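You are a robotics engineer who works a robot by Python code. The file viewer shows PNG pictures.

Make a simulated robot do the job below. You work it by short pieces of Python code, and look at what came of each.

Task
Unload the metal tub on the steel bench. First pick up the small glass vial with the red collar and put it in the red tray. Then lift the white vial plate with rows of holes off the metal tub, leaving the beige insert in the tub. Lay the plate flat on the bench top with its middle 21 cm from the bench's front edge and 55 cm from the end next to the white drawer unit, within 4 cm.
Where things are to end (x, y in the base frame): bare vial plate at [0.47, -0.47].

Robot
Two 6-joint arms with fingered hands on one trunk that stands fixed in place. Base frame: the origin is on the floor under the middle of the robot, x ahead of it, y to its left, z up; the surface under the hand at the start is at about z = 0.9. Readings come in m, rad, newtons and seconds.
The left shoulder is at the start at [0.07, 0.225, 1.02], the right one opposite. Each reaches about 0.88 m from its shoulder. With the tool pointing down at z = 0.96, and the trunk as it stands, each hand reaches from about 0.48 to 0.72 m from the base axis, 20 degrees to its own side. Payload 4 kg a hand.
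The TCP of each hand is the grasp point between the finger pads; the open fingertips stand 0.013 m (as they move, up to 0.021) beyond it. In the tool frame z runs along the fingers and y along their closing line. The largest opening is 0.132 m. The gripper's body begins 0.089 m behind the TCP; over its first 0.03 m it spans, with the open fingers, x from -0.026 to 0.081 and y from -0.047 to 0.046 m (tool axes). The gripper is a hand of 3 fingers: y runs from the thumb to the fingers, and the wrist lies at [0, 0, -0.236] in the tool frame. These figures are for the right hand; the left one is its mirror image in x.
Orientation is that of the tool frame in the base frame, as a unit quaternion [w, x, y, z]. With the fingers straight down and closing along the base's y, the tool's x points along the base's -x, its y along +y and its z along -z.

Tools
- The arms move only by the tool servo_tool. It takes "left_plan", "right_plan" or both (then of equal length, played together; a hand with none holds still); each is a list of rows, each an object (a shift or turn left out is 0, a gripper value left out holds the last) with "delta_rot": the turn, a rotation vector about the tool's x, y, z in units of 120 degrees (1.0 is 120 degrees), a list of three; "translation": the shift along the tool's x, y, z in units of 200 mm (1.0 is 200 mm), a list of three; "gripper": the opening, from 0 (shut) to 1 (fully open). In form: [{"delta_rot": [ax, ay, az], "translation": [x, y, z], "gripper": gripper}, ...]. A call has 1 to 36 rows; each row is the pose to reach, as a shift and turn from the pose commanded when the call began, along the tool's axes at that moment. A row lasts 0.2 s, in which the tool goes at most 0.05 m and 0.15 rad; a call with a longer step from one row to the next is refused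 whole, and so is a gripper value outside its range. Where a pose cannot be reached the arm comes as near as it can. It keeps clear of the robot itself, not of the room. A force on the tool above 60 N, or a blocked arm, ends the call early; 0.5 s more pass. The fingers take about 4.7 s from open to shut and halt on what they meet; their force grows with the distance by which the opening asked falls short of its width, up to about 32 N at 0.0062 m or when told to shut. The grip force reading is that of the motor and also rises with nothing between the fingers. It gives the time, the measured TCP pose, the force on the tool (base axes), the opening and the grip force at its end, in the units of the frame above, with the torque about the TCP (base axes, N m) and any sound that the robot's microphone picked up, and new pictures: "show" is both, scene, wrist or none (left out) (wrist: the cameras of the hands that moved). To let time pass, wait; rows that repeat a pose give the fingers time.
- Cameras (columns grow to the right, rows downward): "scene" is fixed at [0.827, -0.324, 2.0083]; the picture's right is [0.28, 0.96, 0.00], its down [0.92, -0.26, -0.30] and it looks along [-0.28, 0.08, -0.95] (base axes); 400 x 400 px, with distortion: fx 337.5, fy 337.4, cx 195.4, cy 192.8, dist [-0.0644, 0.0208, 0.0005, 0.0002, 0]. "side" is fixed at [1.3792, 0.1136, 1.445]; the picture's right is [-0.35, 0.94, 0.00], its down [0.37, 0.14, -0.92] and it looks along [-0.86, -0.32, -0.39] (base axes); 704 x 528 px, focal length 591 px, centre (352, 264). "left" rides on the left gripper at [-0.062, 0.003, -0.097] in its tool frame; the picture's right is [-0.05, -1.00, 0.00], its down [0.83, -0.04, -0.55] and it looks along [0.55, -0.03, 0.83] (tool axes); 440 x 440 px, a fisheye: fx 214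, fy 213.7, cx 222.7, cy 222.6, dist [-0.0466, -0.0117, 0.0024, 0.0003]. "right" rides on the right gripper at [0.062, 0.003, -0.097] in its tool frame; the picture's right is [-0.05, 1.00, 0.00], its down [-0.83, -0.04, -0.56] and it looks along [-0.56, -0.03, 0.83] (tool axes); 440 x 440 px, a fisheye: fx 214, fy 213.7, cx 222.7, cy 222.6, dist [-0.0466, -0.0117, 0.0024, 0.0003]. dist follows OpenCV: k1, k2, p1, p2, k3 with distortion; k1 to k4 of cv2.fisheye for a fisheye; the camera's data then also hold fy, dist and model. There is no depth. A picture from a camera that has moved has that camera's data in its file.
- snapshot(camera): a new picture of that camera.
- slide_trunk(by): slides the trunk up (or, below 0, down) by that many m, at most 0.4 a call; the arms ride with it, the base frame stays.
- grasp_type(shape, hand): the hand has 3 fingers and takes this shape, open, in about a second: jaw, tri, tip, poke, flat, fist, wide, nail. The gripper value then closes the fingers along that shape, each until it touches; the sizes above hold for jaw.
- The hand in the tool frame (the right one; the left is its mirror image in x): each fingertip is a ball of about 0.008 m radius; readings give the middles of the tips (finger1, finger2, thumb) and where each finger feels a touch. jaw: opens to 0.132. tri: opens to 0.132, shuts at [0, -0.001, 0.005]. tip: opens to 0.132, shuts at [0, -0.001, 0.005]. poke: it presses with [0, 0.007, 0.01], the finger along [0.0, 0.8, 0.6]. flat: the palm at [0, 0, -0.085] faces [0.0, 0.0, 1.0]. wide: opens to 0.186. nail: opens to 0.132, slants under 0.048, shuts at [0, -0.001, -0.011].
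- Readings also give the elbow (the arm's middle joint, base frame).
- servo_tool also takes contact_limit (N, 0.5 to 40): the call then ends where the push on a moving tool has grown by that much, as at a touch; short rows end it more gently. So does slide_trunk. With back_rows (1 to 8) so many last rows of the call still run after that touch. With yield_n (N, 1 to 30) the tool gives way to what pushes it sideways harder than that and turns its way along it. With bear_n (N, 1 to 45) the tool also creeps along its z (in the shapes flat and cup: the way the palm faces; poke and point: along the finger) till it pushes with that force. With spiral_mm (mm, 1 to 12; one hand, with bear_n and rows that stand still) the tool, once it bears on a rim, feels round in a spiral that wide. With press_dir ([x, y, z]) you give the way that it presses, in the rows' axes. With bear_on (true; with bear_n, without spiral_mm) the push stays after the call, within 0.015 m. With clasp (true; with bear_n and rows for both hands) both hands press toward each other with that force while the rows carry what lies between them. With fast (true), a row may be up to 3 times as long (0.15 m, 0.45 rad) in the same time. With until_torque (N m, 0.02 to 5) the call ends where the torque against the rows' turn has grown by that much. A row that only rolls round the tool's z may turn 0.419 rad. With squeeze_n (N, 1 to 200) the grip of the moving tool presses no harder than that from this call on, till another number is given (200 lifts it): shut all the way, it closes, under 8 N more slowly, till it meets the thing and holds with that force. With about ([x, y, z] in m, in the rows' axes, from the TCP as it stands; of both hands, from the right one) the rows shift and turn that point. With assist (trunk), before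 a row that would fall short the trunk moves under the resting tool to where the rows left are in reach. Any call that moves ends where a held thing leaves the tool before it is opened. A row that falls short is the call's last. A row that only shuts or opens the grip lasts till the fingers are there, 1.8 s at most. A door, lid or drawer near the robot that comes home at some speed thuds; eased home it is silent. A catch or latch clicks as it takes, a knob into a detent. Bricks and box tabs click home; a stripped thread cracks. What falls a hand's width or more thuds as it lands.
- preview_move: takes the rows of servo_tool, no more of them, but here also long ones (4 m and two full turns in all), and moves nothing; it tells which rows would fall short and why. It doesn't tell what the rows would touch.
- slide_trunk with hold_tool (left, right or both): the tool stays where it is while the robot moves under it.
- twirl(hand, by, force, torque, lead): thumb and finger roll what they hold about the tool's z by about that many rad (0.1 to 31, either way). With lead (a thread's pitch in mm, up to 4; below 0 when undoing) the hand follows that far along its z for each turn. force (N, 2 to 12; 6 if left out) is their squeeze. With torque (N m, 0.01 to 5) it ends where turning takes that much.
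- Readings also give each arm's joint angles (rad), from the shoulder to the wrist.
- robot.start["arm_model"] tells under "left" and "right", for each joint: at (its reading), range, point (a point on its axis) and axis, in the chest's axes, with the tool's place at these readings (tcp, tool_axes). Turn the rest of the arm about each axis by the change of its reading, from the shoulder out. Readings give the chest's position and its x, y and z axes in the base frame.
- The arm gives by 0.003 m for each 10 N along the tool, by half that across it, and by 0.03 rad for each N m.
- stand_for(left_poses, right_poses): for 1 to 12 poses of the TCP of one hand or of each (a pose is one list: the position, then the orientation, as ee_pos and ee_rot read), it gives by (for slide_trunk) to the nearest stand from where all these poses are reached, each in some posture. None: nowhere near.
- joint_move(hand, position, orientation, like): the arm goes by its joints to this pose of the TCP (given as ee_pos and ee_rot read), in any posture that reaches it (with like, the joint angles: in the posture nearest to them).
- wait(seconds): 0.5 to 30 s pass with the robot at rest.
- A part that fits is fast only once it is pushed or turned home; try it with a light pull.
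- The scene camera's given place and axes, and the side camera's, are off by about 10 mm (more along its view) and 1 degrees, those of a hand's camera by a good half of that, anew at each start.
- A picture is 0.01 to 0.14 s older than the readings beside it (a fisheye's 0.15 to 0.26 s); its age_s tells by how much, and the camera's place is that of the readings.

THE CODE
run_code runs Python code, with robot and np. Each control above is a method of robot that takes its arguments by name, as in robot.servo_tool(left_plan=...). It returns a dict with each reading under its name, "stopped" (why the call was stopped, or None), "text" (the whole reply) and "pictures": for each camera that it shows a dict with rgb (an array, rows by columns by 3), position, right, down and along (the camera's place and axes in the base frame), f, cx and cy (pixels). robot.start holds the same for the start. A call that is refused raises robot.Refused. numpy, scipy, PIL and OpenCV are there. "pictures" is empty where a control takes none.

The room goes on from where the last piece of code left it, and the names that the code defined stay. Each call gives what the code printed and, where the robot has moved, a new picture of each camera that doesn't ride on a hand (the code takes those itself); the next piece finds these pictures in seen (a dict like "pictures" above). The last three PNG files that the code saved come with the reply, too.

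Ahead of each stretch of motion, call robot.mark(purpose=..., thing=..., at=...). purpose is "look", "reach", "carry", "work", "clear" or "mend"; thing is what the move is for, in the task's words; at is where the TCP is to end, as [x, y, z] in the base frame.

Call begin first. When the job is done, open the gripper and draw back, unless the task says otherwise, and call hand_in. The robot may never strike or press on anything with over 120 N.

Request:
begin()

```text
The code runs in /workdir/runs/start0.
time: 0.0
left_ee_pos: [0.5473, 0.2242, 1.0922]
left_ee_rot: [-0.001, 0.0, 1.0, 0.0]
left_force: [0.3, 0.4, 0.7]
left_ft_torque: [-0.05, 0.02, -0.02]
left_width: 0.1318
left_grip_force: 0.0
left_shape: jaw
left_fingertips: [[-0.0118, 0.074, 0.0053], [0.0118, 0.0738, 0.0051], [-0.0009, -0.0752, 0.0044]]
left_joint angles: [2.806, 0.0, 0.0, 1.255, 0.0, -1.534, 1.571]
left_elbow: [0.2029, 0.2255, 1.3152]
right_ee_pos: [0.4149, -0.4931, 1.1992]
right_ee_rot: [-0.024, -0.002, 1.0, -0.001]
right_force: [0.0, 0.1, 0.1]
right_ft_torque: [-0.02, 0.01, 0.05]
right_width: 0.1319
right_grip_force: 0.1
right_shape: jaw
right_fingertips: [[0.0118, 0.0738, 0.0053], [-0.0113, 0.0743, 0.0044], [0.0004, -0.0758, 0.0034]]
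right_joint angles: [3.0, 0.522, 0.0, 0.932, 2.562, 2.005, 1.232]
right_elbow: [0.1394, -0.3833, 1.2932]
trunk travel left (down, up): [-0.553, 0.287]
chest position: [0.0183, -0.0005, 1.0193]
chest axes: [[0.9998, 0.0001, -0.019], [-0.0001, 1.0, 0.0], [0.019, 0.0, 0.9998]]
at 0 s; pictures: scene, side
```

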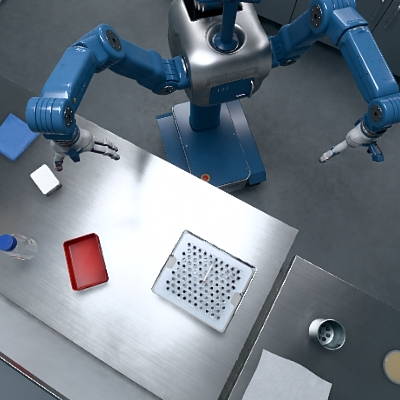

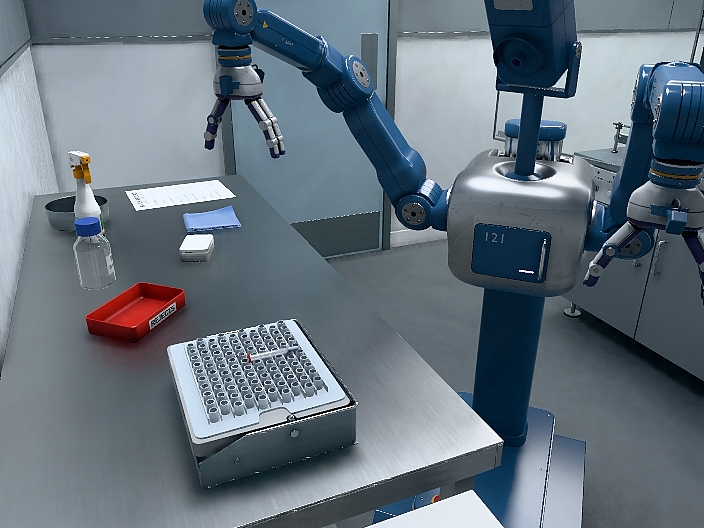

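```python
import cv2, json
from PIL import Image
print(robot.start.keys())
print(robot.start['arm_model'])
P={}
for c in ['scene','side','right','left']:
    r=robot.snapshot(camera=c)
    print(r.keys())
    P[c]=r['pictures'][c]
    print({k:v for k,v in P[c].items() if k!='rgb'})
def crop(p,x0,y0,x1,y1,s,name):
    im=Image.fromarray(p['rgb'] if isinstance(p,dict) else p).crop((x0,y0,x1,y1)).resize(((x1-x0)*s,(y1-y0)*s),Image.BICUBIC); im.save(name)
crop(P['scene'],140,215,270,345,8,'a.png')
crop(P['side'],150,300,380,500,5,'b.png')
crop(P['right'],0,0,440,440,2,'c.png')
```

```text
dict_keys(['stopped', 'text', 'time', 'left_ee_pos', 'left_ee_rot', 'left_force', 'left_ft_torque', 'left_width', 'left_grip_force', 'left_shape', 'left_fingertips', 'left_joint angles', 'left_elbow', 'right_ee_pos', 'right_ee_rot', 'right_force', 'right_ft_torque', 'right_width', 'right_grip_force', 'right_shape', 'right_fingertips', 'right_joint angles', 'right_elbow', 'trunk travel left (down, up)', 'chest position', 'chest axes', 'pictures', 'arm_model'])
{'left': {'at': [2.80614, 0.0, 0.0, 1.25454, 0.0, -1.53397, 1.5708], 'range': [[-1.15192, 2.96706], [-0.40143, 2.56563], [0.0, 0.0], [0.03491, 2.51327], [-2.86234, 2.86234], [-2.00713, 2.00713], [-3.00197, 3.00197]], 'point': [[0.0506, 0.155, 0.0014], [0.0506, 0.225, 0.0014], [0.0807, 0.225, 0.0933], [0.1794, 0.225, 0.2986], [0.281, 0.225, 0.3286], [0.4969, 0.225, 0.3285], [0.4989, 0.225, 0.2736]], 'axis': [[0.0, -1.0, 0.0], [-0.9503, 0.0, 0.3112], [0.0, 0.0, 0.0], [0.0, 1.0, -0.0001], [-1.0, 0.0, 0.0002], [0.0, -1.0, 0.0], [-0.0366, 0.0, 0.9993]], 'slides': [False, False, False, False, False, False, False], 'tcp': [0.5055, 0.225, 0.0923], 'tool_axes': [[-0.9993, 0.0, -0.0366], [0.0, 1.0, 0.0], [0.0366, 0.0, -0.9993]]}, 'right': {'at':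 [3.00092, 0.52133, 0.0, 0.93253, 2.56127, 2.00608, 1.23273], 'range': [[-1.15192, 2.96706], [-0.40143, 2.56563], [0.0, 0.0], [0.03491, 2.51327], [-2.86234, 2.86234], [-2.00713, 2.00713], [-3.00197, 3.00197]], 'point': [[0.0506, -0.155, 0.0014], [0.0506, -0.225, 0.0014], [0.0607, -0.2732, 0.0847], [0.1143, -0.3856, 0.2754], [0.1864, -0.4277, 0.3405], [0.3721, -0.4918, 0.4302], [0.3716, -0.4919, 0.3752]], 'axis': [[0.0, -1.0, 0.0], [0.9926, 0.0, -0.1214], [0.0, 0.0, 0.0], [0.0605, 0.8672, 0.4943], [0.8599, -0.2967, 0.4153], [0.3284, 0.9445, -0.0053], [-0.0082, -0.0027, -1.0]], 'slides': [False, False, False, False, False, False, False], 'tcp': [0.3701, -0.4924, 0.1938], 'tool_axes': [[-1.0, -0.0035, 0.0082], [-0.0035, 1.0, -0.0027], [-0.0082, -0.0027, -1.0]]}}
dict_keys(['stopped', 'text', 'taken', 'pictures'])
{'position': array([ 0.827 , -0.324 ,  2.0083]), 'right': array([0.2764, 0.961 , 0.    ]), 'down': array([ 0.9178, -0.264 , -0.2965]), 'along': array([-0.285,  0.082, -0.955]), 'f': 337.5, 'cx': 195.4, 'cy': 192.8, 'fy': 337.4, 'dist': array([-0.0644,  0.0208,  0.0005,  0.0002,  0.    ]), 'model': 'radial', 'age_s': 0.033}
dict_keys(['stopped', 'text', 'taken', 'pictures'])
{'position': array([1.3792, 0.1136, 1.445 ]), 'right': array([-0.348 ,  0.9375,  0.    ]), 'down': array([ 0.3654,  0.1356, -0.9209]), 'along': array([-0.8634, -0.3204, -0.3897]), 'f': 590.6, 'cx': 352.0, 'cy': 264.0, 'age_s': 0.035}
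dict_keys(['stopped', 'text', 'taken', 'pictures'])
{'position': array([ 0.3581, -0.4888,  1.2979]), 'right': array([ 0.0497,  0.9987, -0.0066]), 'down': array([ 0.8561, -0.0393,  0.5154]), 'along': array([ 0.5145, -0.0313, -0.8569]), 'f': 214.0, 'cx': 222.7, 'cy': 222.6, 'fy': 213.7, 'dist': array([-0.0466, -0.0117,  0.0024,  0.0003]), 'model': 'fisheye', 'age_s': 0.2}
dict_keys(['stopped', 'text', 'taken', 'pictures'])
{'position': array([0.6099, 0.2275, 1.1893]), 'right': array([ 5.250e-02, -9.986e-01,  4.000e-04]), 'down': array([-0.8295, -0.0433,  0.5568]), 'along': array([-0.556 , -0.0296, -0.8306]), 'f': 214.0, 'cx': 222.7, 'cy': 222.6, 'fy': 213.7, 'dist': array([-0.0466, -0.0117,  0.0024,  0.0003]), 'model': 'fisheye', 'age_s': 0.213}
at 0 s; pictures: a.png, b.png, c.png
```

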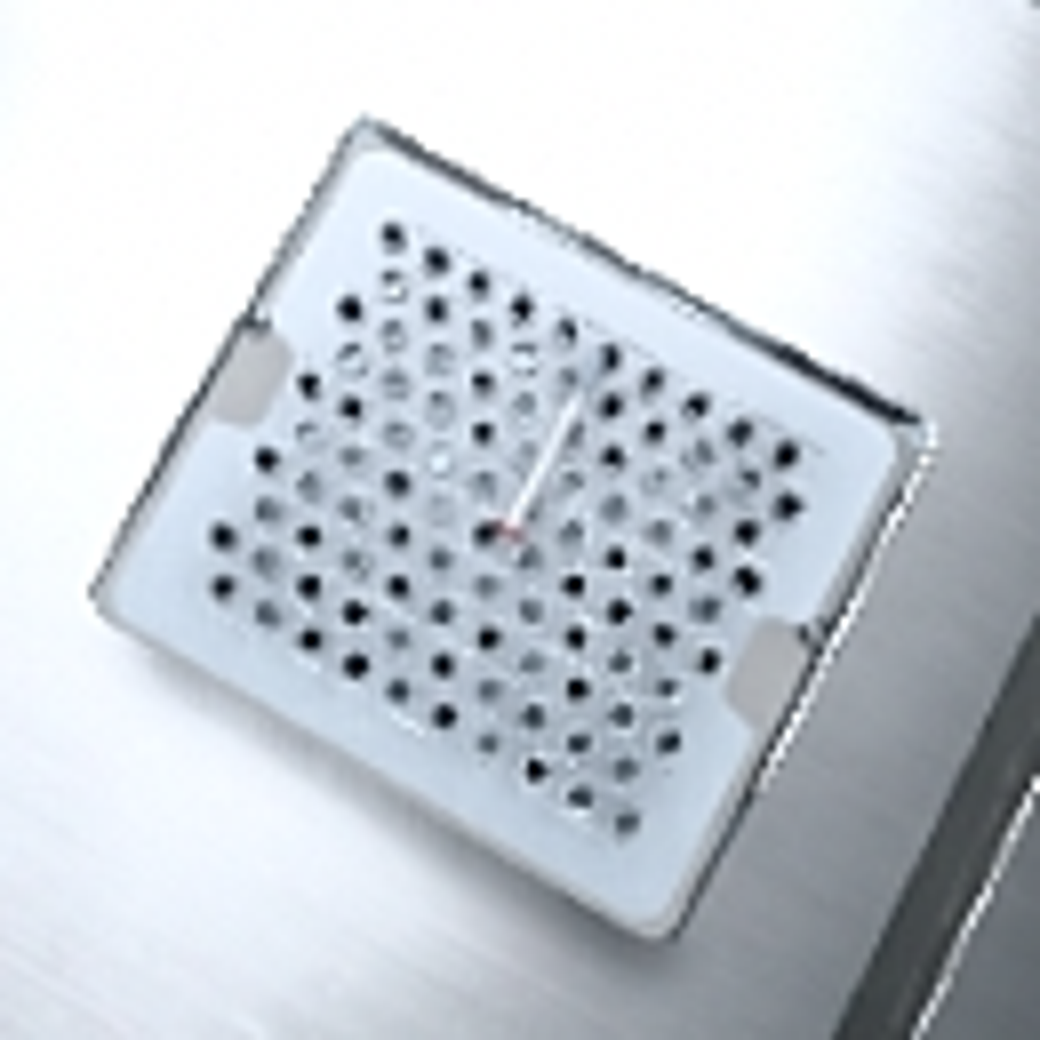

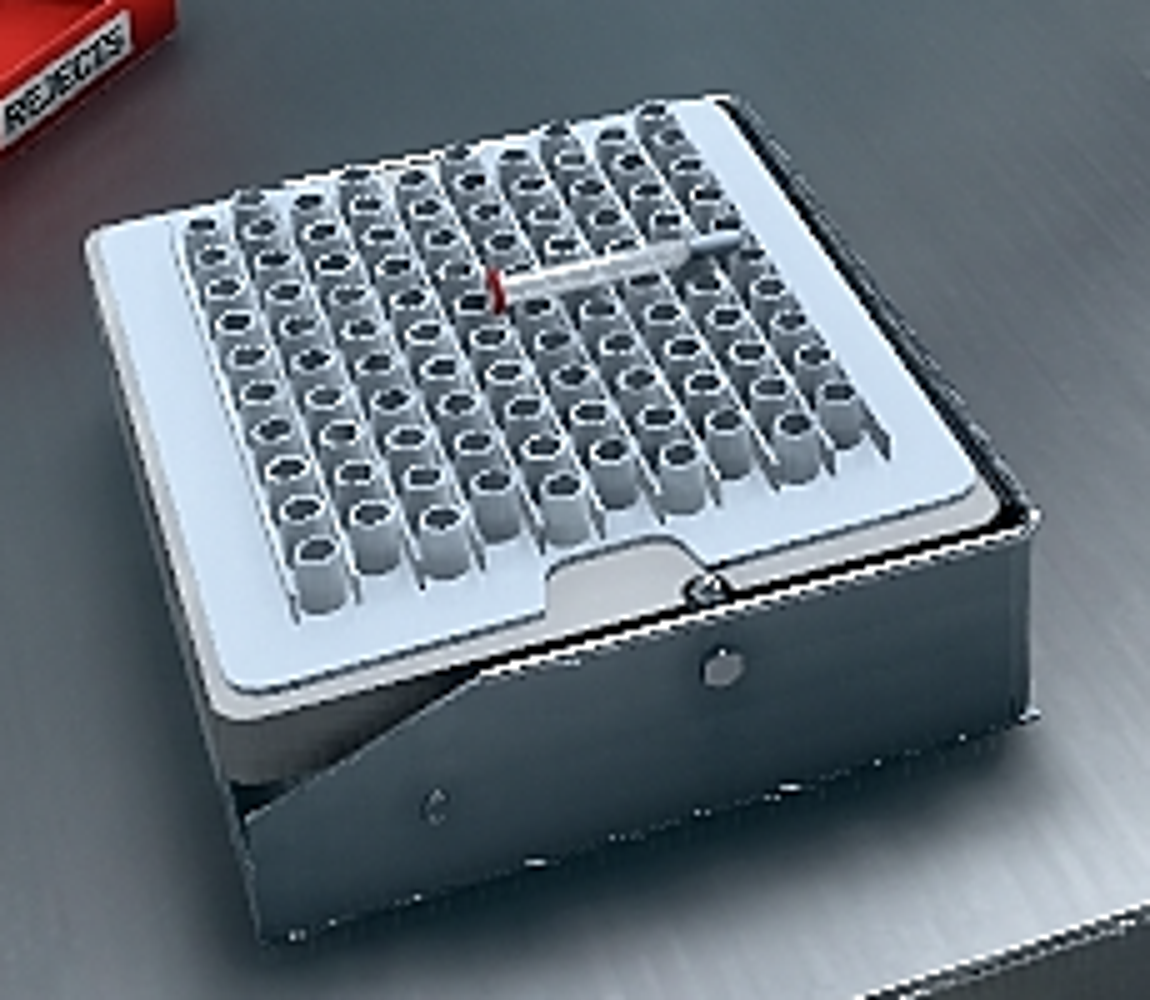

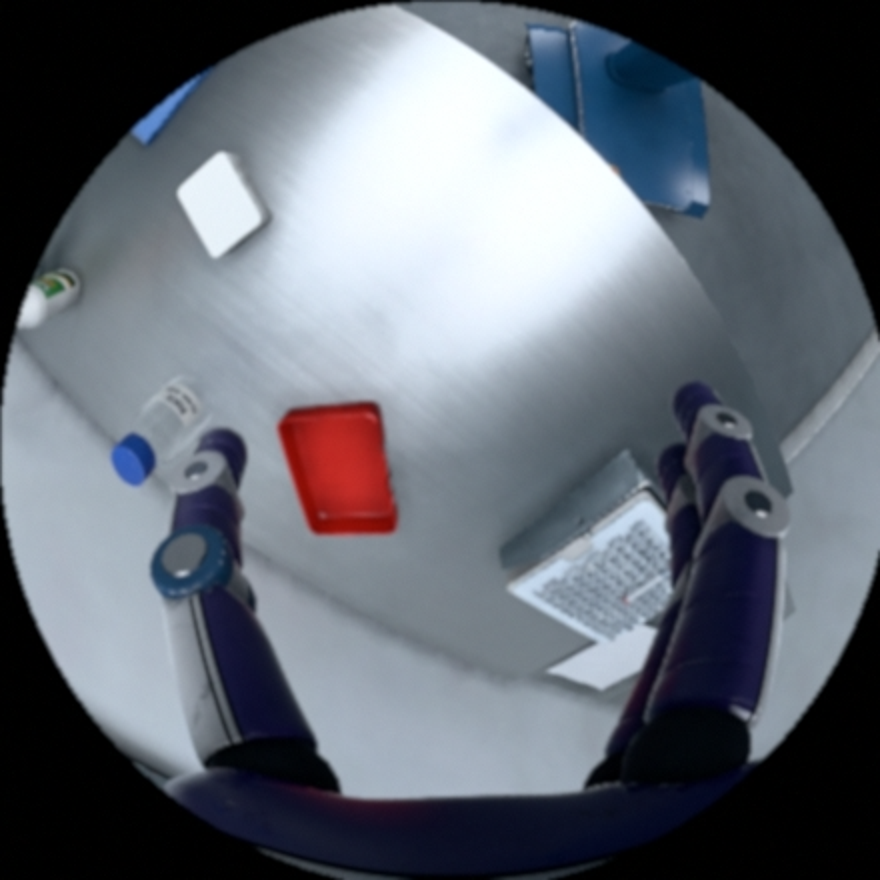

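```python
from scipy.spatial.transform import Rotation as Rot
from scipy.optimize import least_squares
np.set_printoptions(precision=4,suppress=True,linewidth=150)
def KD(p):
    return np.array([[p['f'],0,p['cx']],[0,p.get('fy',p['f']),p['cy']],[0,0,1.]])
def camR(p): return np.array([p['right'],p['down'],p['along']]).T
def ray(p,uv):
    uv=np.array(uv,float).reshape(-1,1,2); K=KD(p)
    if p.get('model')=='fisheye': n=cv2.fisheye.undistortPoints(uv,K,np.array(p['dist'],float))
    elif 'dist' in p: n=cv2.undistortPoints(uv,K,np.array(p['dist'],float))
    else: n=cv2.undistortPoints(uv,K,None)
    n=n.reshape(-1,2); d=np.c_[n,np.ones(len(n))]@camR(p).T
    d/=np.linalg.norm(d,axis=1)[:,None]
    return d[0] if len(d)==1 else d
def proj(p,X):
    X=np.array(X,float).reshape(-1,3); c=(X-p['position'])@camR(p); K=KD(p)
    if p.get('model')=='fisheye':
        r=np.hypot(c[:,0],c[:,1]); th=np.arctan2(r,c[:,2]); k=p['dist']
        td=th*(1+k[0]*th**2+k[1]*th**4+k[2]*th**6+k[3]*th**8)
        u=np.c_[K[0,0]*td*c[:,0]/r+K[0,2],K[1,1]*td*c[:,1]/r+K[1,2]]
    else:
        u,_=cv2.projectPoints(c,np.zeros(3),np.zeros(3),K,np.array(p['dist'],float) if 'dist' in p else None); u=u.reshape(-1,2)
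    return u[0] if len(u)==1 else u
def onz(p,uv,z):
    d=ray(p,uv); return p['position']+d*((z-p['position'][2])/d[...,2])[...,None]
def tri(obs):
    A=np.zeros((3,3));b=np.zeros(3)
    for p,uv in obs:
        d=ray(p,uv);M=np.eye(3)-np.outer(d,d);A+=M;b+=M@p['position']
    X=np.linalg.solve(A,b)
    return X,[np.round(proj(p,X)-np.array(uv),1) for p,uv in obs]
sc=lambda x,y:(140+x/8-.5,215+y/8-.5)
sd=lambda x,y:(150+x/5-.5,300+y/5-.5)
rr=lambda x,y:(x/2-.5,y/2-.5)
S,D,R0=P['scene'],P['side'],P['right']
print('collar',tri([(S,sc(508,532)),(D,sd(495,290))]),tri([(S,sc(508,532)),(D,sd(495,290)),(R0,rr(627,599))]))
print('barrel end',tri([(S,sc(578,400)),(D,sd(688,251))]))
for n,a,b in [('tube a',(626,822),(317,551)),('tube b',(786,454),(838,393)),('tube c',(392,236),(652,110)),('tube d',(222,586),(203,225)),
  ('pl a',(660,935),(228,697)),('pl b',(903,432),(985,490)),('pl c',(366,140),(715,97)),('pl d',(110,600),(95,230))]:
    print(n,tri([(S,sc(*a)),(D,sd(*b))]))
print('bench corner',tri([(S,(298,230)),(D,(502,441))]))
crop(P['scene'],0,0,400,400,3,'a.png')
crop(P['side'],0,0,704,528,2,'b.png')
crop(P['left'],0,0,440,440,2,'c.png')
```

```text
collar (array([ 0.7814, -0.2772,  1.0079]), [array([ 3.6, -4.4]), array([-11.7,   1.9])]) (array([ 0.7764, -0.2816,  0.9972]), [array([ 1.6, -5.4]), array([-12. ,   6.1]), array([1.7, 1.6])])
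barrel end (array([ 0.7433, -0.238 ,  1.0064]), [array([ 3.9, -4.4]), array([-12. ,   2.2])])
tube a (array([ 0.8887, -0.266 ,  0.9992]), [array([ 3.3, -4.6]), array([-13. ,   2.1])])
tube b (array([ 0.7843, -0.1718,  1.0004]), [array([ 3.5, -3.7]), array([-11. ,   2.3])])
tube c (array([ 0.6663, -0.2877,  1.0031]), [array([ 3.7, -4.1]), array([-10.5,   1.8])])
tube d (array([ 0.7699, -0.3817,  1.0012]), [array([ 3.6, -4.7]), array([-11.8,   1.4])])
pl a (array([ 0.9293, -0.2654,  0.9865]), [array([ 3.1, -4.6]), array([-13.6,   2.2])])
pl b (array([ 0.7895, -0.1264,  0.9847]), [array([ 3.1, -3.1]), array([-9.8,  2.2])])
pl c (array([ 0.6257, -0.2865,  0.9872]), [array([ 3.8, -4. ]), array([-10.2,   1.9])])
pl d (array([ 0.7634, -0.4246,  0.9873]), [array([ 3.2, -4.4]), array([-10.7,   1.1])])
bench corner (array([0.7139, 0.0711, 0.9129]), [array([ 2.6, -2. ]), array([-7.7,  2.1])])
at 0 s; pictures: a.png, b.png, c.png
```

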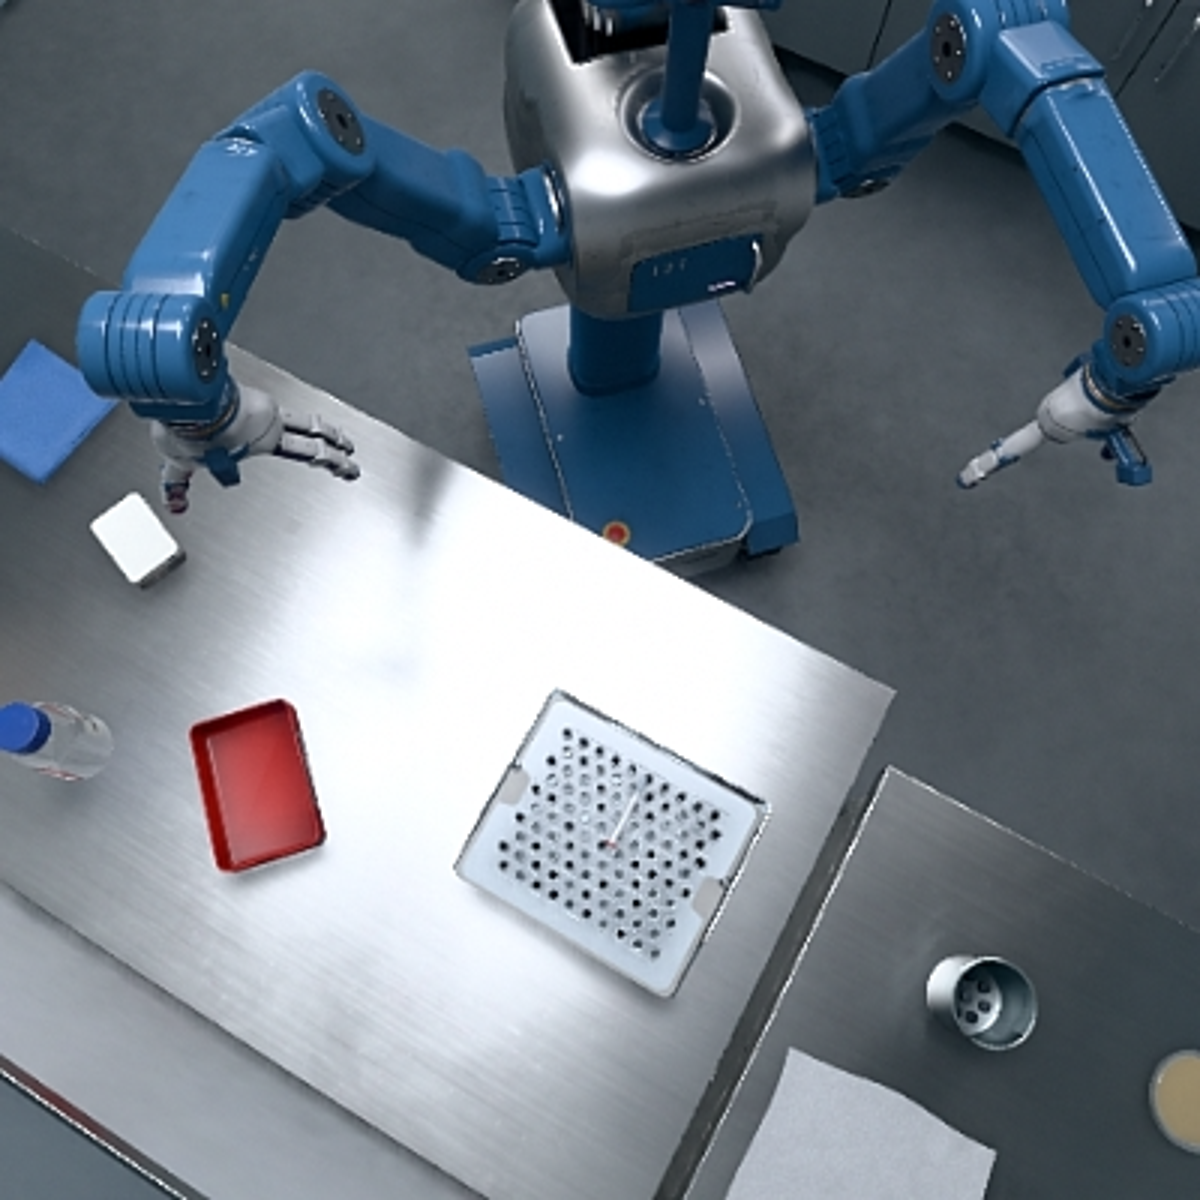

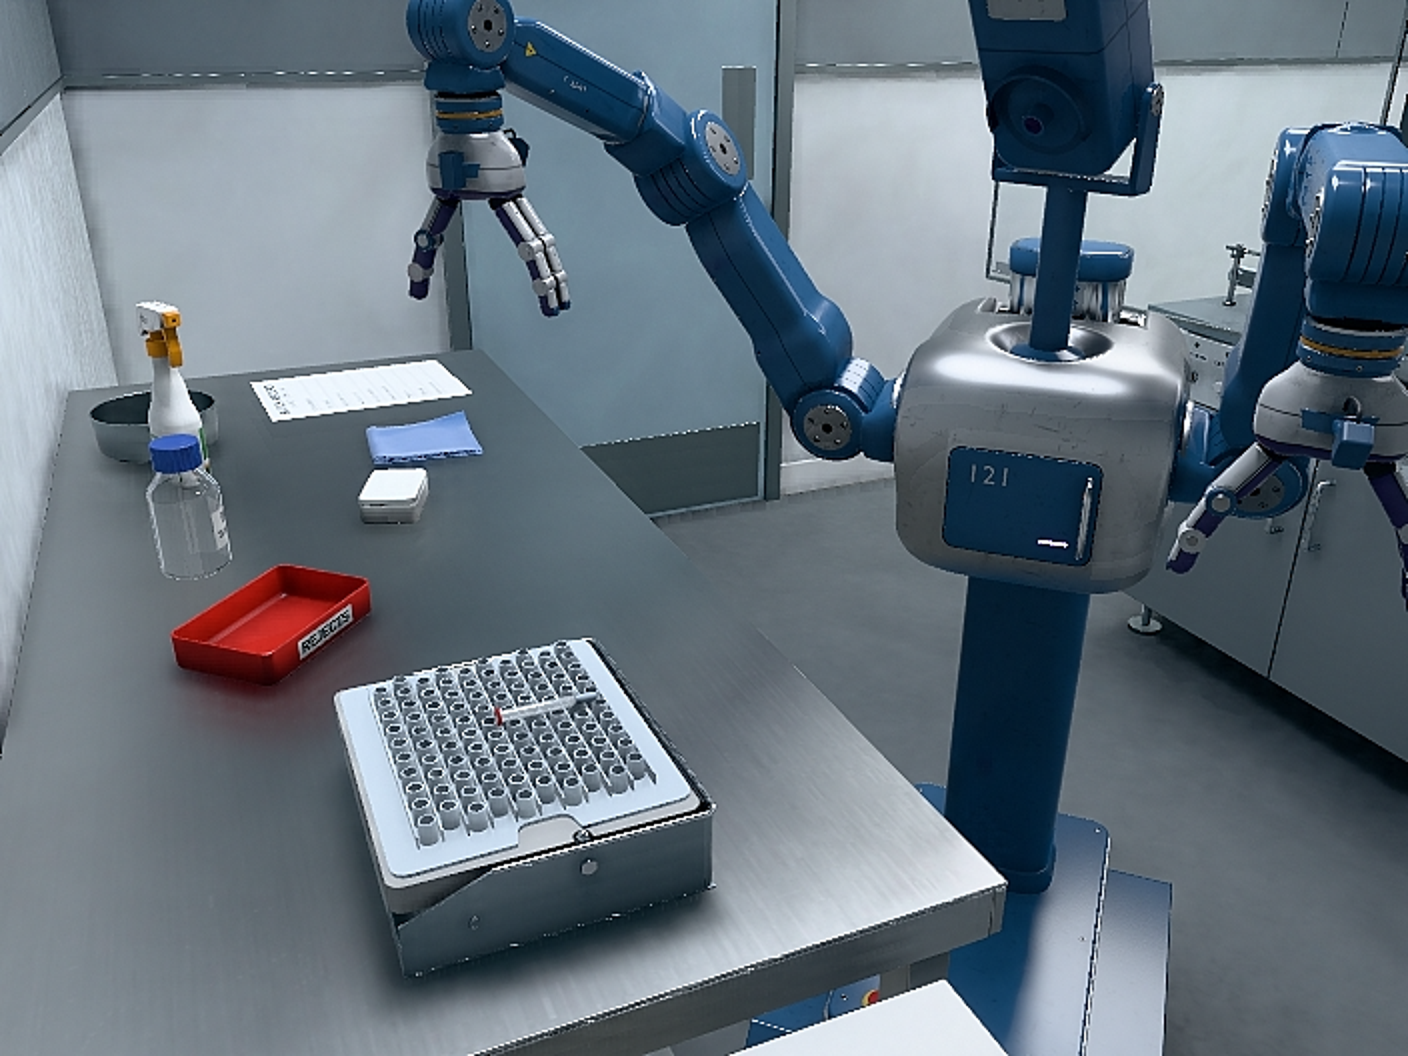

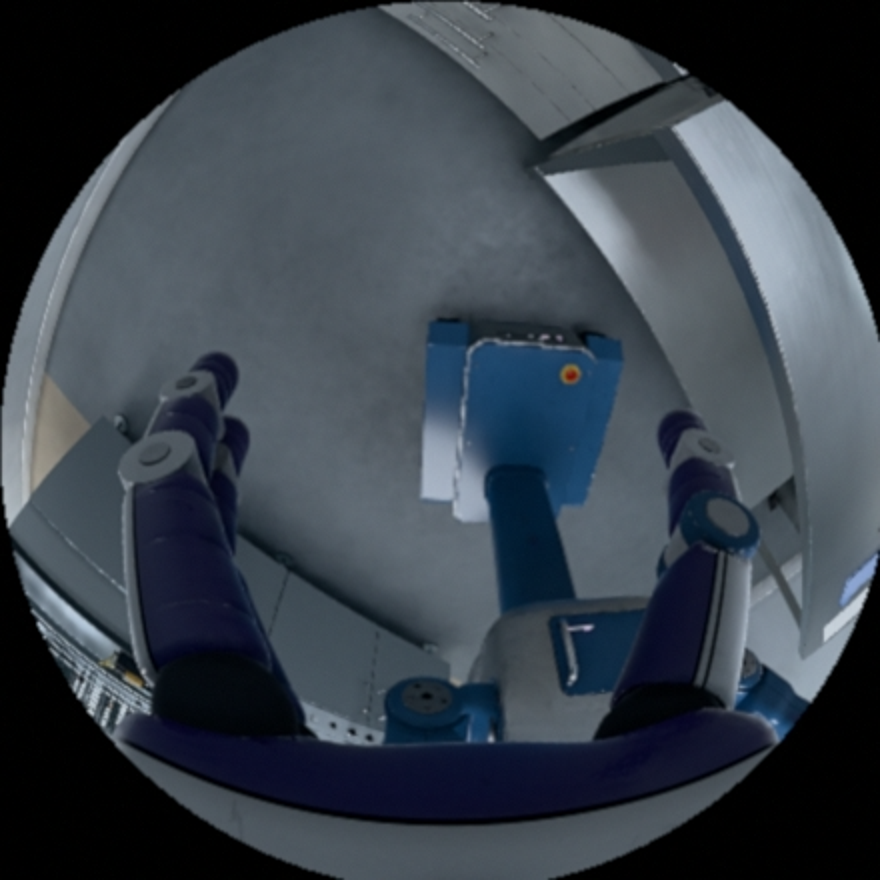

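```python
from PIL import ImageDraw
def q2R(q): return Rot.from_quat([q[1],q[2],q[3],q[0]]).as_matrix()
def R2q(R):
    q=Rot.from_matrix(R).as_quat(); return [q[3],q[0],q[1],q[2]]
st=robot.start
def tips(r,h): return np.array(r[h+'_ee_pos'])+np.array(r[h+'_fingertips'])@q2R(r[h+'_ee_rot']).T
TR,TL=tips(st,'right'),tips(st,'left')
print(TR,TL)
def avg(cam,n=12):
    ps=[robot.snapshot(camera=cam)['pictures'][cam] for i in range(n)]
    p=dict(ps[-1]); p['rgb']=np.mean([q['rgb'].astype(float) for q in ps],0).round().astype(np.uint8); return p
S=avg('scene');D=avg('side');R0=avg('right')
def view(p,x0,y0,x1,y1,s,pts=(),uv=()):
    im=Image.fromarray(p['rgb']).crop((x0,y0,x1,y1)).resize(((x1-x0)*s,(y1-y0)*s),Image.BICUBIC); d=ImageDraw.Draw(im)
    U=list(np.array(proj(p,pts)).reshape(-1,2)) if len(pts) else []
    for u in U+list(uv):
        x=(u[0]+.5-x0)*s;y=(u[1]+.5-y0)*s
        d.line([x-5,y,x+5,y],fill=(0,255,0));d.line([x,y-5,x,y+5],fill=(0,255,0))
    return im
def hcat(ims):
    W=sum(i.width for i in ims);H=max(i.height for i in ims);o=Image.new('RGB',(W,H));x=0
    for i in ims:o.paste(i,(x,0));x+=i.width
    return o
print(proj(S,TR),proj(S,TL),proj(D,TR),proj(D,TL),proj(R0,TR))
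hcat([view(S,40,120,130,190,8,TR),view(S,305,120,395,190,8,TL)]).save('a.png')
hcat([view(D,190,100,300,180,8,TR),view(D,565,240,635,320,8,TL)]).save('b.png')
view(R0,70,160,410,300,4,TR).save('c.png')
```

```text
[[ 0.4026 -0.4194  1.1943]
 [ 0.4257 -0.4188  1.1941]
 [ 0.4146 -0.5689  1.196 ]] [[0.5591 0.2982 1.0869]
 [0.5355 0.298  1.0871]
 [0.5482 0.149  1.0878]]
[[116.5974 146.4237]
 [118.6321 154.0882]
 [ 61.8007 164.9357]] [[367.9941 147.7498]
 [364.7281 140.9326]
 [321.9496 156.6897]] [[267.1147 158.653 ]
 [261.5032 161.4344]
 [195.5796 153.1006]] [[695.3958 305.3154]
 [692.6187 297.7937]
 [577.2277 285.0269]] [[344.503  192.2189]
 [337.9972 225.1076]
 [102.3702 221.0603]]
at 0 s; pictures: a.png, b.png, c.png
```

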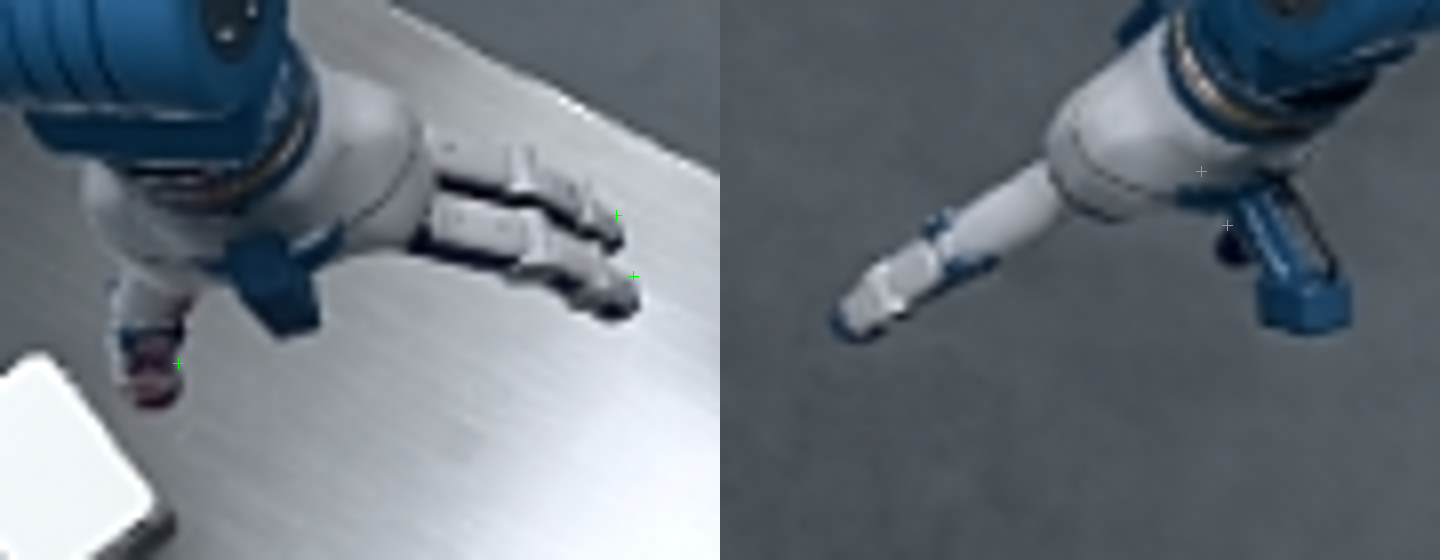

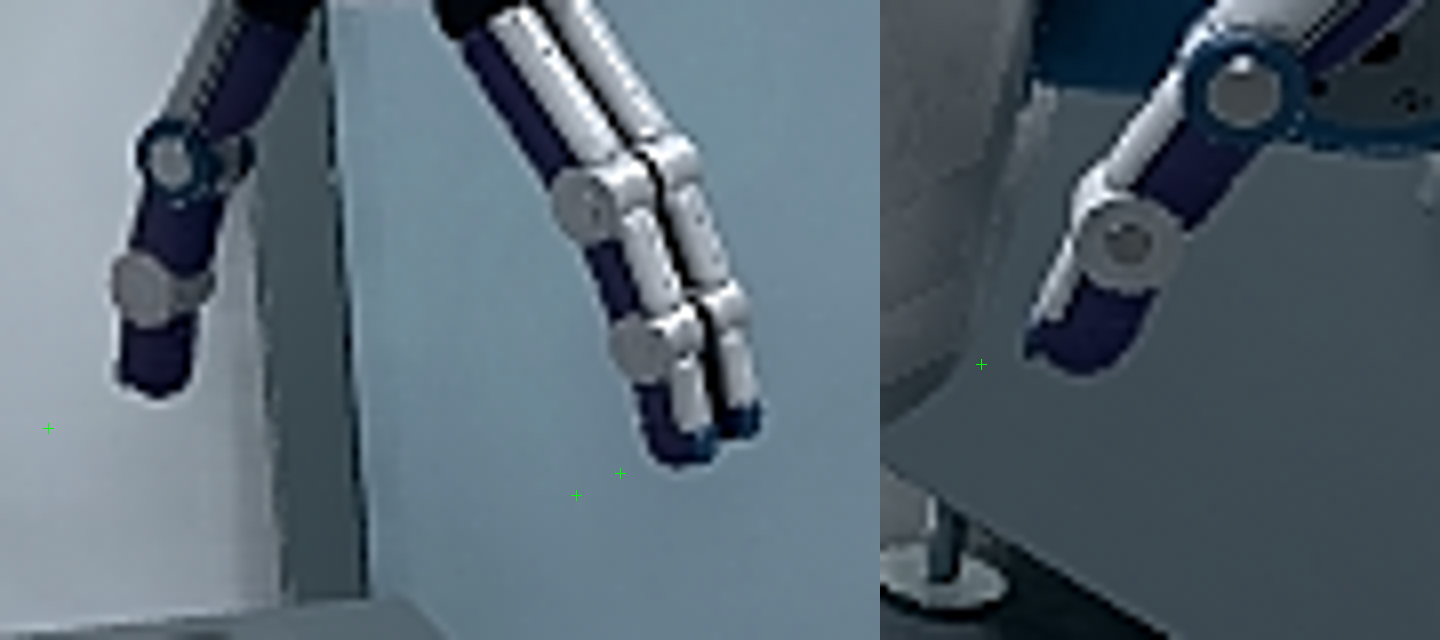

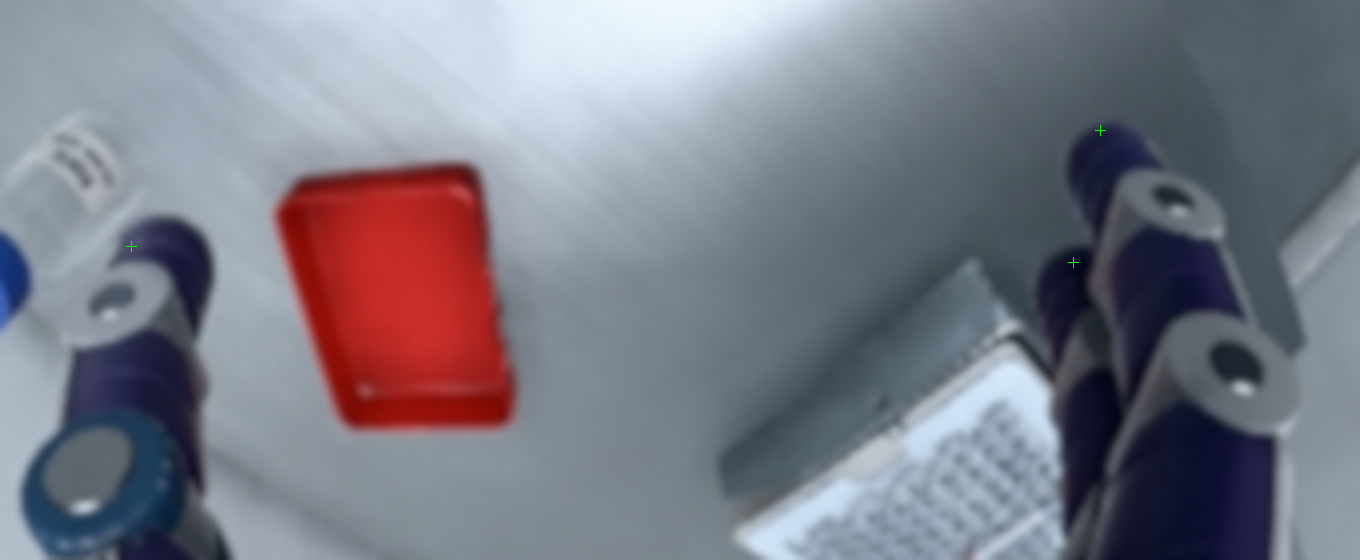

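```python
hcat([view(S,20,155,120,305,6),view(R0,80,65,210,275,4)]).save('a.png')
view(D,65,205,225,350,7).save('b.png')
view(R0,240,215,350,350,8).save('c.png')
```

```text
at 0 s; pictures: a.png, b.png, c.png
```

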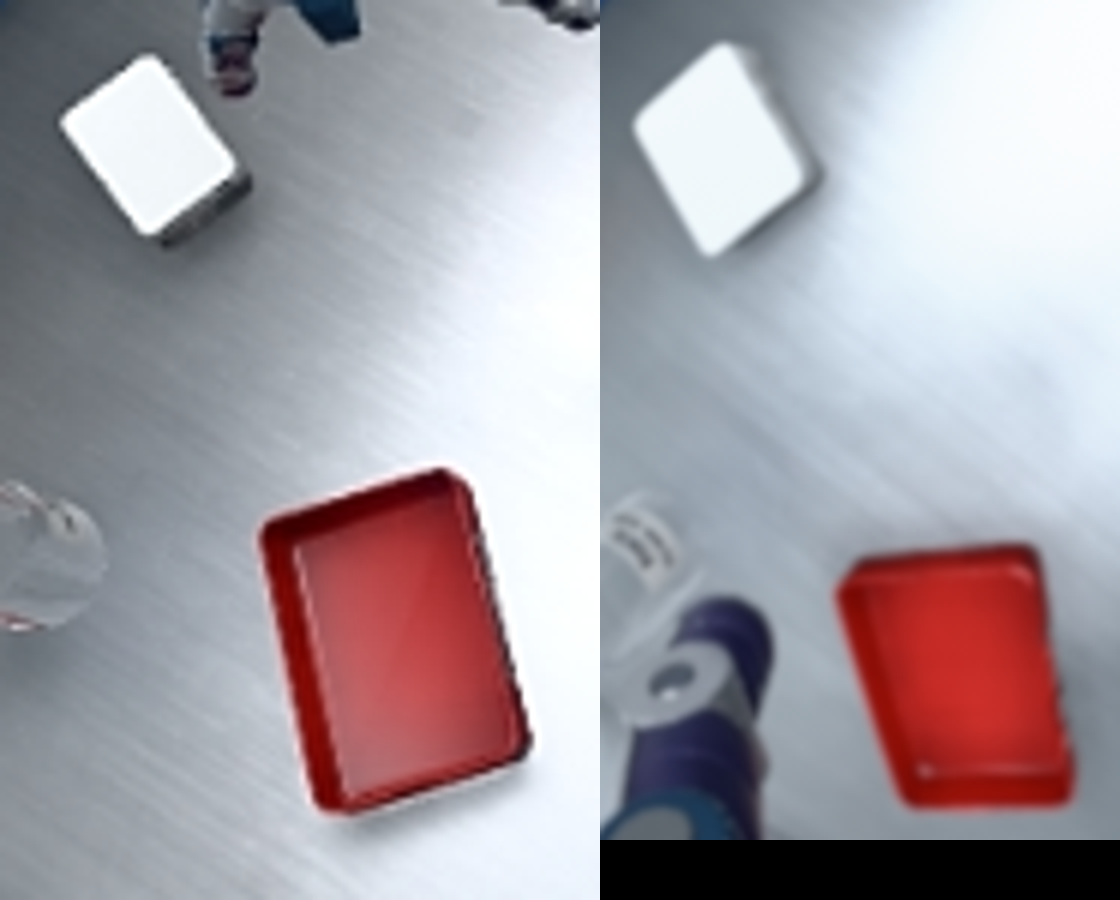

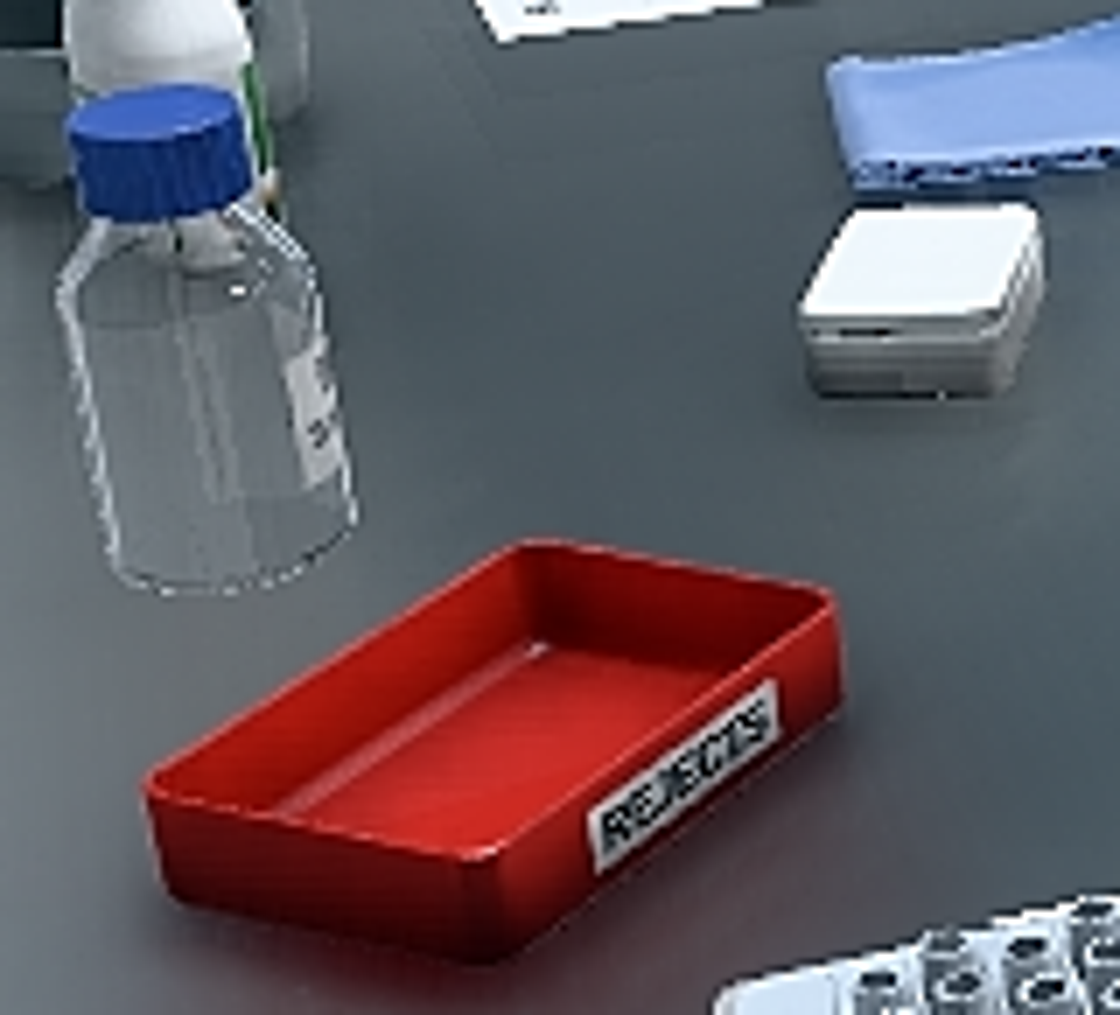

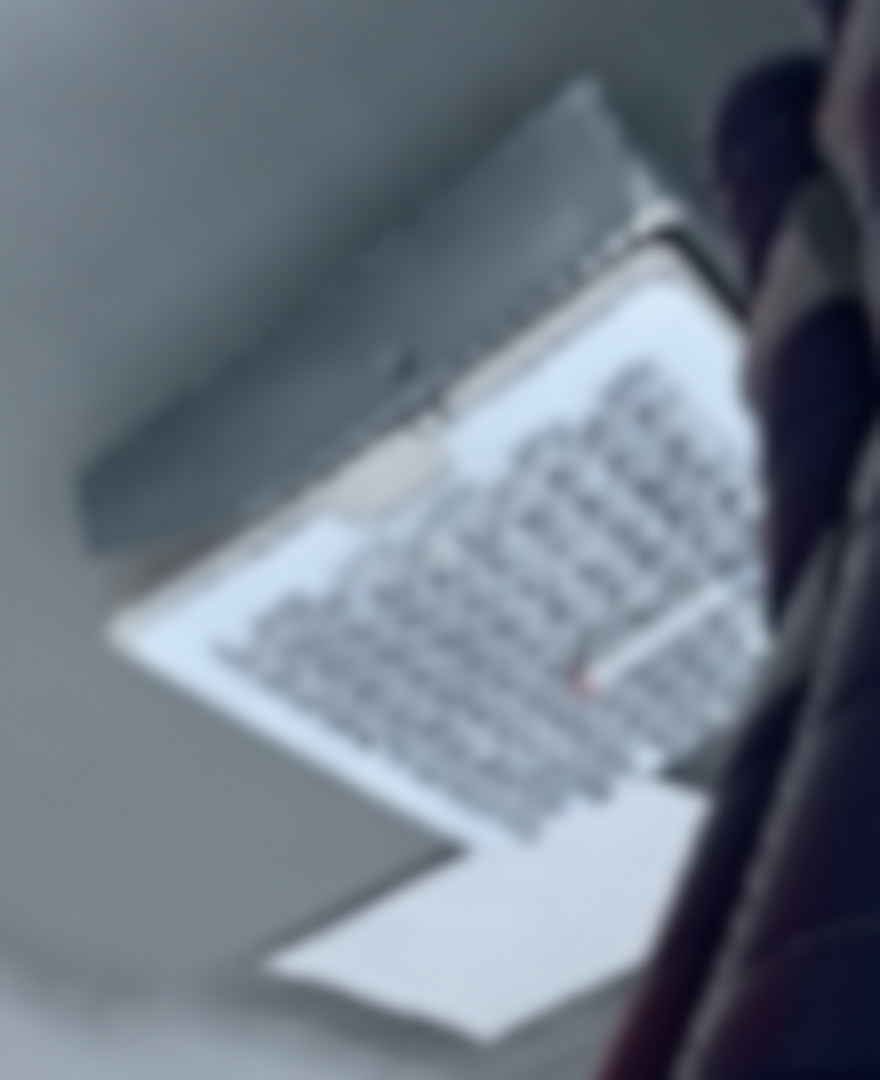

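```python
def cv(x0,y0,s,ox=0): return lambda x,y:(x0+(x-ox)/s-.5,y0+y/s-.5)
s1=cv(40,120,8);s2=cv(305,120,8,720);d1=cv(190,100,8);d2=cv(565,240,8,880);r1=cv(70,160,4)
s3=cv(20,155,6);r3=cv(80,65,4,600);d3=cv(65,205,7);r4=cv(240,215,8)
S['cam']='S';D['cam']='D';R0['cam']='R'
known=[(S,s1(155,388),TR[2],.7),(S,s1(612,300),TR[1],.7),(S,s1(598,236),TR[0],1),(S,s2(857,322),TL[2],.7),(S,s2(1236,247),TL[1],.8),
 (D,d1(157,365),TR[2],1),(D,d1(677,433),TR[1],1),(D,d1(725,410),TR[0],1),(D,d2(1083,332),TL[2],1.3),
 (R0,r1(165,265),TR[2],3),(R0,r1(1112,170),TR[0],3),(R0,r1(1075,290),TR[1],3)]
pts={'collar':[(S,sc(508,532)),(D,sd(495,290)),(R0,r4(584,680))],
'bend':[(S,sc(578,400)),(D,sd(688,251))],
'ta':[(S,sc(626,822)),(D,sd(317,551))],'tb':[(S,sc(786,454)),(D,sd(838,393))],'tc':[(S,sc(392,236)),(D,sd(652,110))],'td':[(S,sc(222,586)),(D,sd(203,225))],
'pa':[(S,sc(657,927)),(D,sd(232,688))],'pb':[(S,sc(895,435)),(D,sd(977,487))],'pc':[(S,sc(368,149)),(D,sd(711,100)),(R0,r4(662,278))],'pd':[(S,sc(116,599)),(D,sd(102,232)),(R0,r4(135,638))],
'bc':[(S,(298.2,230)),(D,(502.5,441))],
'w1':[(S,s3(150,53)),(D,d3(1030,207)),(R0,r3(725,42))],'w2':[(S,s3(237,163)),(D,d3(997,308)),(R0,r3(803,178))],'w3':[(S,s3(146,237)),(D,d3(805,313)),(R0,r3(710,256))],'w4':[(S,s3(60,124)),(D,d3(858,208)),(R0,r3(634,125))],
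'r1':[(S,s3(445,469)),(D,d3(832,594))],'r2':[(S,s3(522,752)),(D,d3(485,856)),(R0,r3(1070,803))],'r3':[(S,s3(322,810)),(D,d3(145,789)),(R0,r3(908,806))],'r4':[(S,s3(261,527)),(D,d3(528,542)),(R0,r3(838,588))]}
def corr(p,c):
    q=dict(p);R=camR(p);q['position']=p['position']+R@c[:3];R2=R@Rot.from_rotvec(c[3:]).as_matrix()
    q['right'],q['down'],q['along']=R2.T;return q
levels=[['ta','tb','tc','td'],['pa','pb','pc','pd'],['r1','r2','r3','r4'],['w1','w2','w3','w4']]
def bundle(verbose=True):
    global C,X
    names=list(pts);x0=np.r_[np.zeros(18),np.concatenate([tri([o[:2] for o in pts[n]])[0] for n in names])]
    def res(x):
        c={'S':x[:6],'D':x[6:12],'R':x[12:18]};Xs=dict(zip(names,x[18:].reshape(-1,3)));r=[]
        cache={}
        def cc(p):
            if id(p) not in cache: cache[id(p)]=corr(p,c[p['cam']])
            return cache[id(p)]
        for k,sg in (('S',1),('D',1),('R',.6)): r+=list(c[k]/(sg*np.array([.007,.007,.015,.012,.012,.012])))
        for p,uv,Xk,sg in known: r+=list((proj(cc(p),Xk)-uv)/sg)
        for n in names:
            for o in pts[n]: r+=list((proj(cc(o[0]),Xs[n])-o[1])/(o[2] if len(o)>2 else {'S':.4,'D':.6,'R':.7}[o[0]['cam']]))
        for L in levels:
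            z=np.array([Xs[n][2] for n in L]);r+=list((z-z.mean())/.001)
        return np.array(r)
    o=least_squares(res,x0,loss='soft_l1',x_scale=.01);x=o.x
    C={'S':x[:6],'D':x[6:12],'R':x[12:18]};X=dict(zip(names,x[18:].reshape(-1,3)))
    if verbose:
        print(o.cost,C)
        for n in names: print(n,X[n],[np.round(proj(corr(o[0],C[o[0]['cam']]),X[n])-o[1],1).tolist() for o in pts[n]])
        print([np.round(proj(corr(p,C[p['cam']]),Xk)-uv,1).tolist() for p,uv,Xk,sg in known])
bundle()
```

```text
30.352024113750822 {'S': array([ 0.006 , -0.0053,  0.0134,  0.0053, -0.003 , -0.0029]), 'D': array([-0.0037, -0.0042, -0.0034, -0.0162, -0.0165, -0.0096]), 'R': array([-0.0039, -0.0048, -0.0052, -0.0083,  0.0034, -0.0103])}
collar [ 0.7769 -0.2827  0.993 ] [[0.0, -0.2], [-0.2, 0.1], [0.1, 0.2]]
bend [ 0.7377 -0.2433  0.9921] [[0.4, -0.6], [-0.8, 0.1]]
ta [ 0.8855 -0.2701  0.9852] [[0.2, 0.1], [-0.1, -0.3]]
tb [ 0.7779 -0.1765  0.9861] [[0.1, -0.2], [-0.1, 0.2]]
tc [ 0.6608 -0.2945  0.9866] [[-0.1, -0.2], [-0.0, 0.6]]
td [ 0.7676 -0.3879  0.9855] [[0.0, 0.1], [0.1, -0.2]]
pa [ 0.9234 -0.2701  0.9713] [[-0.2, 0.1], [0.2, 0.1]]
pb [ 0.7828 -0.1336  0.9709] [[-0.0, 0.2], [0.1, -0.2]]
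pc [ 0.6242 -0.2932  0.972 ] [[0.2, -0.1], [-0.3, 0.3], [-0.2, -0.7]]
pd [ 0.7619 -0.4291  0.9705] [[-0.4, 0.6], [1.0, -0.2], [0.1, 0.5]]
bc [0.7032 0.069  0.8972] [[-0.3, 0.2], [0.3, -0.1]]
w1 [ 0.2507 -0.6983  0.9325] [[-0.1, 0.2], [1.0, 0.0], [-0.3, 0.1]]
w2 [ 0.3323 -0.6594  0.9324] [[-0.1, 0.4], [0.1, -0.3], [0.2, -0.3]]
w3 [ 0.3601 -0.7152  0.9323] [[0.1, -0.1], [-0.1, -0.1], [-0.0, 0.1]]
w4 [ 0.2781 -0.7542  0.9328] [[0.0, -0.3], [-0.4, 0.5], [0.2, 0.1]]
r1 [ 0.5359 -0.5759  0.9355] [[0.0, -0.1], [-0.1, 0.0]]
r2 [ 0.6902 -0.5664  0.9355] [[-0.3, -0.4], [-0.2, 0.3], [1.1, 0.4]]
r3 [ 0.6931 -0.671   0.9353] [[0.1, 0.1], [0.0, -0.2], [-0.1, 0.0]]
r4 [ 0.5407 -0.6767  0.9358] [[0.2, 0.1], [-0.0, 0.1], [-0.4, -0.2]]
[[-0.1, -0.0], [0.4, 0.1], [0.1, 0.3], [1.2, 0.4], [-2.7, -6.2], [-0.2, -0.4], [0.4, -0.0], [-0.0, 0.0], [0.0, -0.3], [-0.5, -0.1], [-2.4, -1.1], [-0.3, -0.3]]
at 0 s; pictures: none, as the robot has not moved
```

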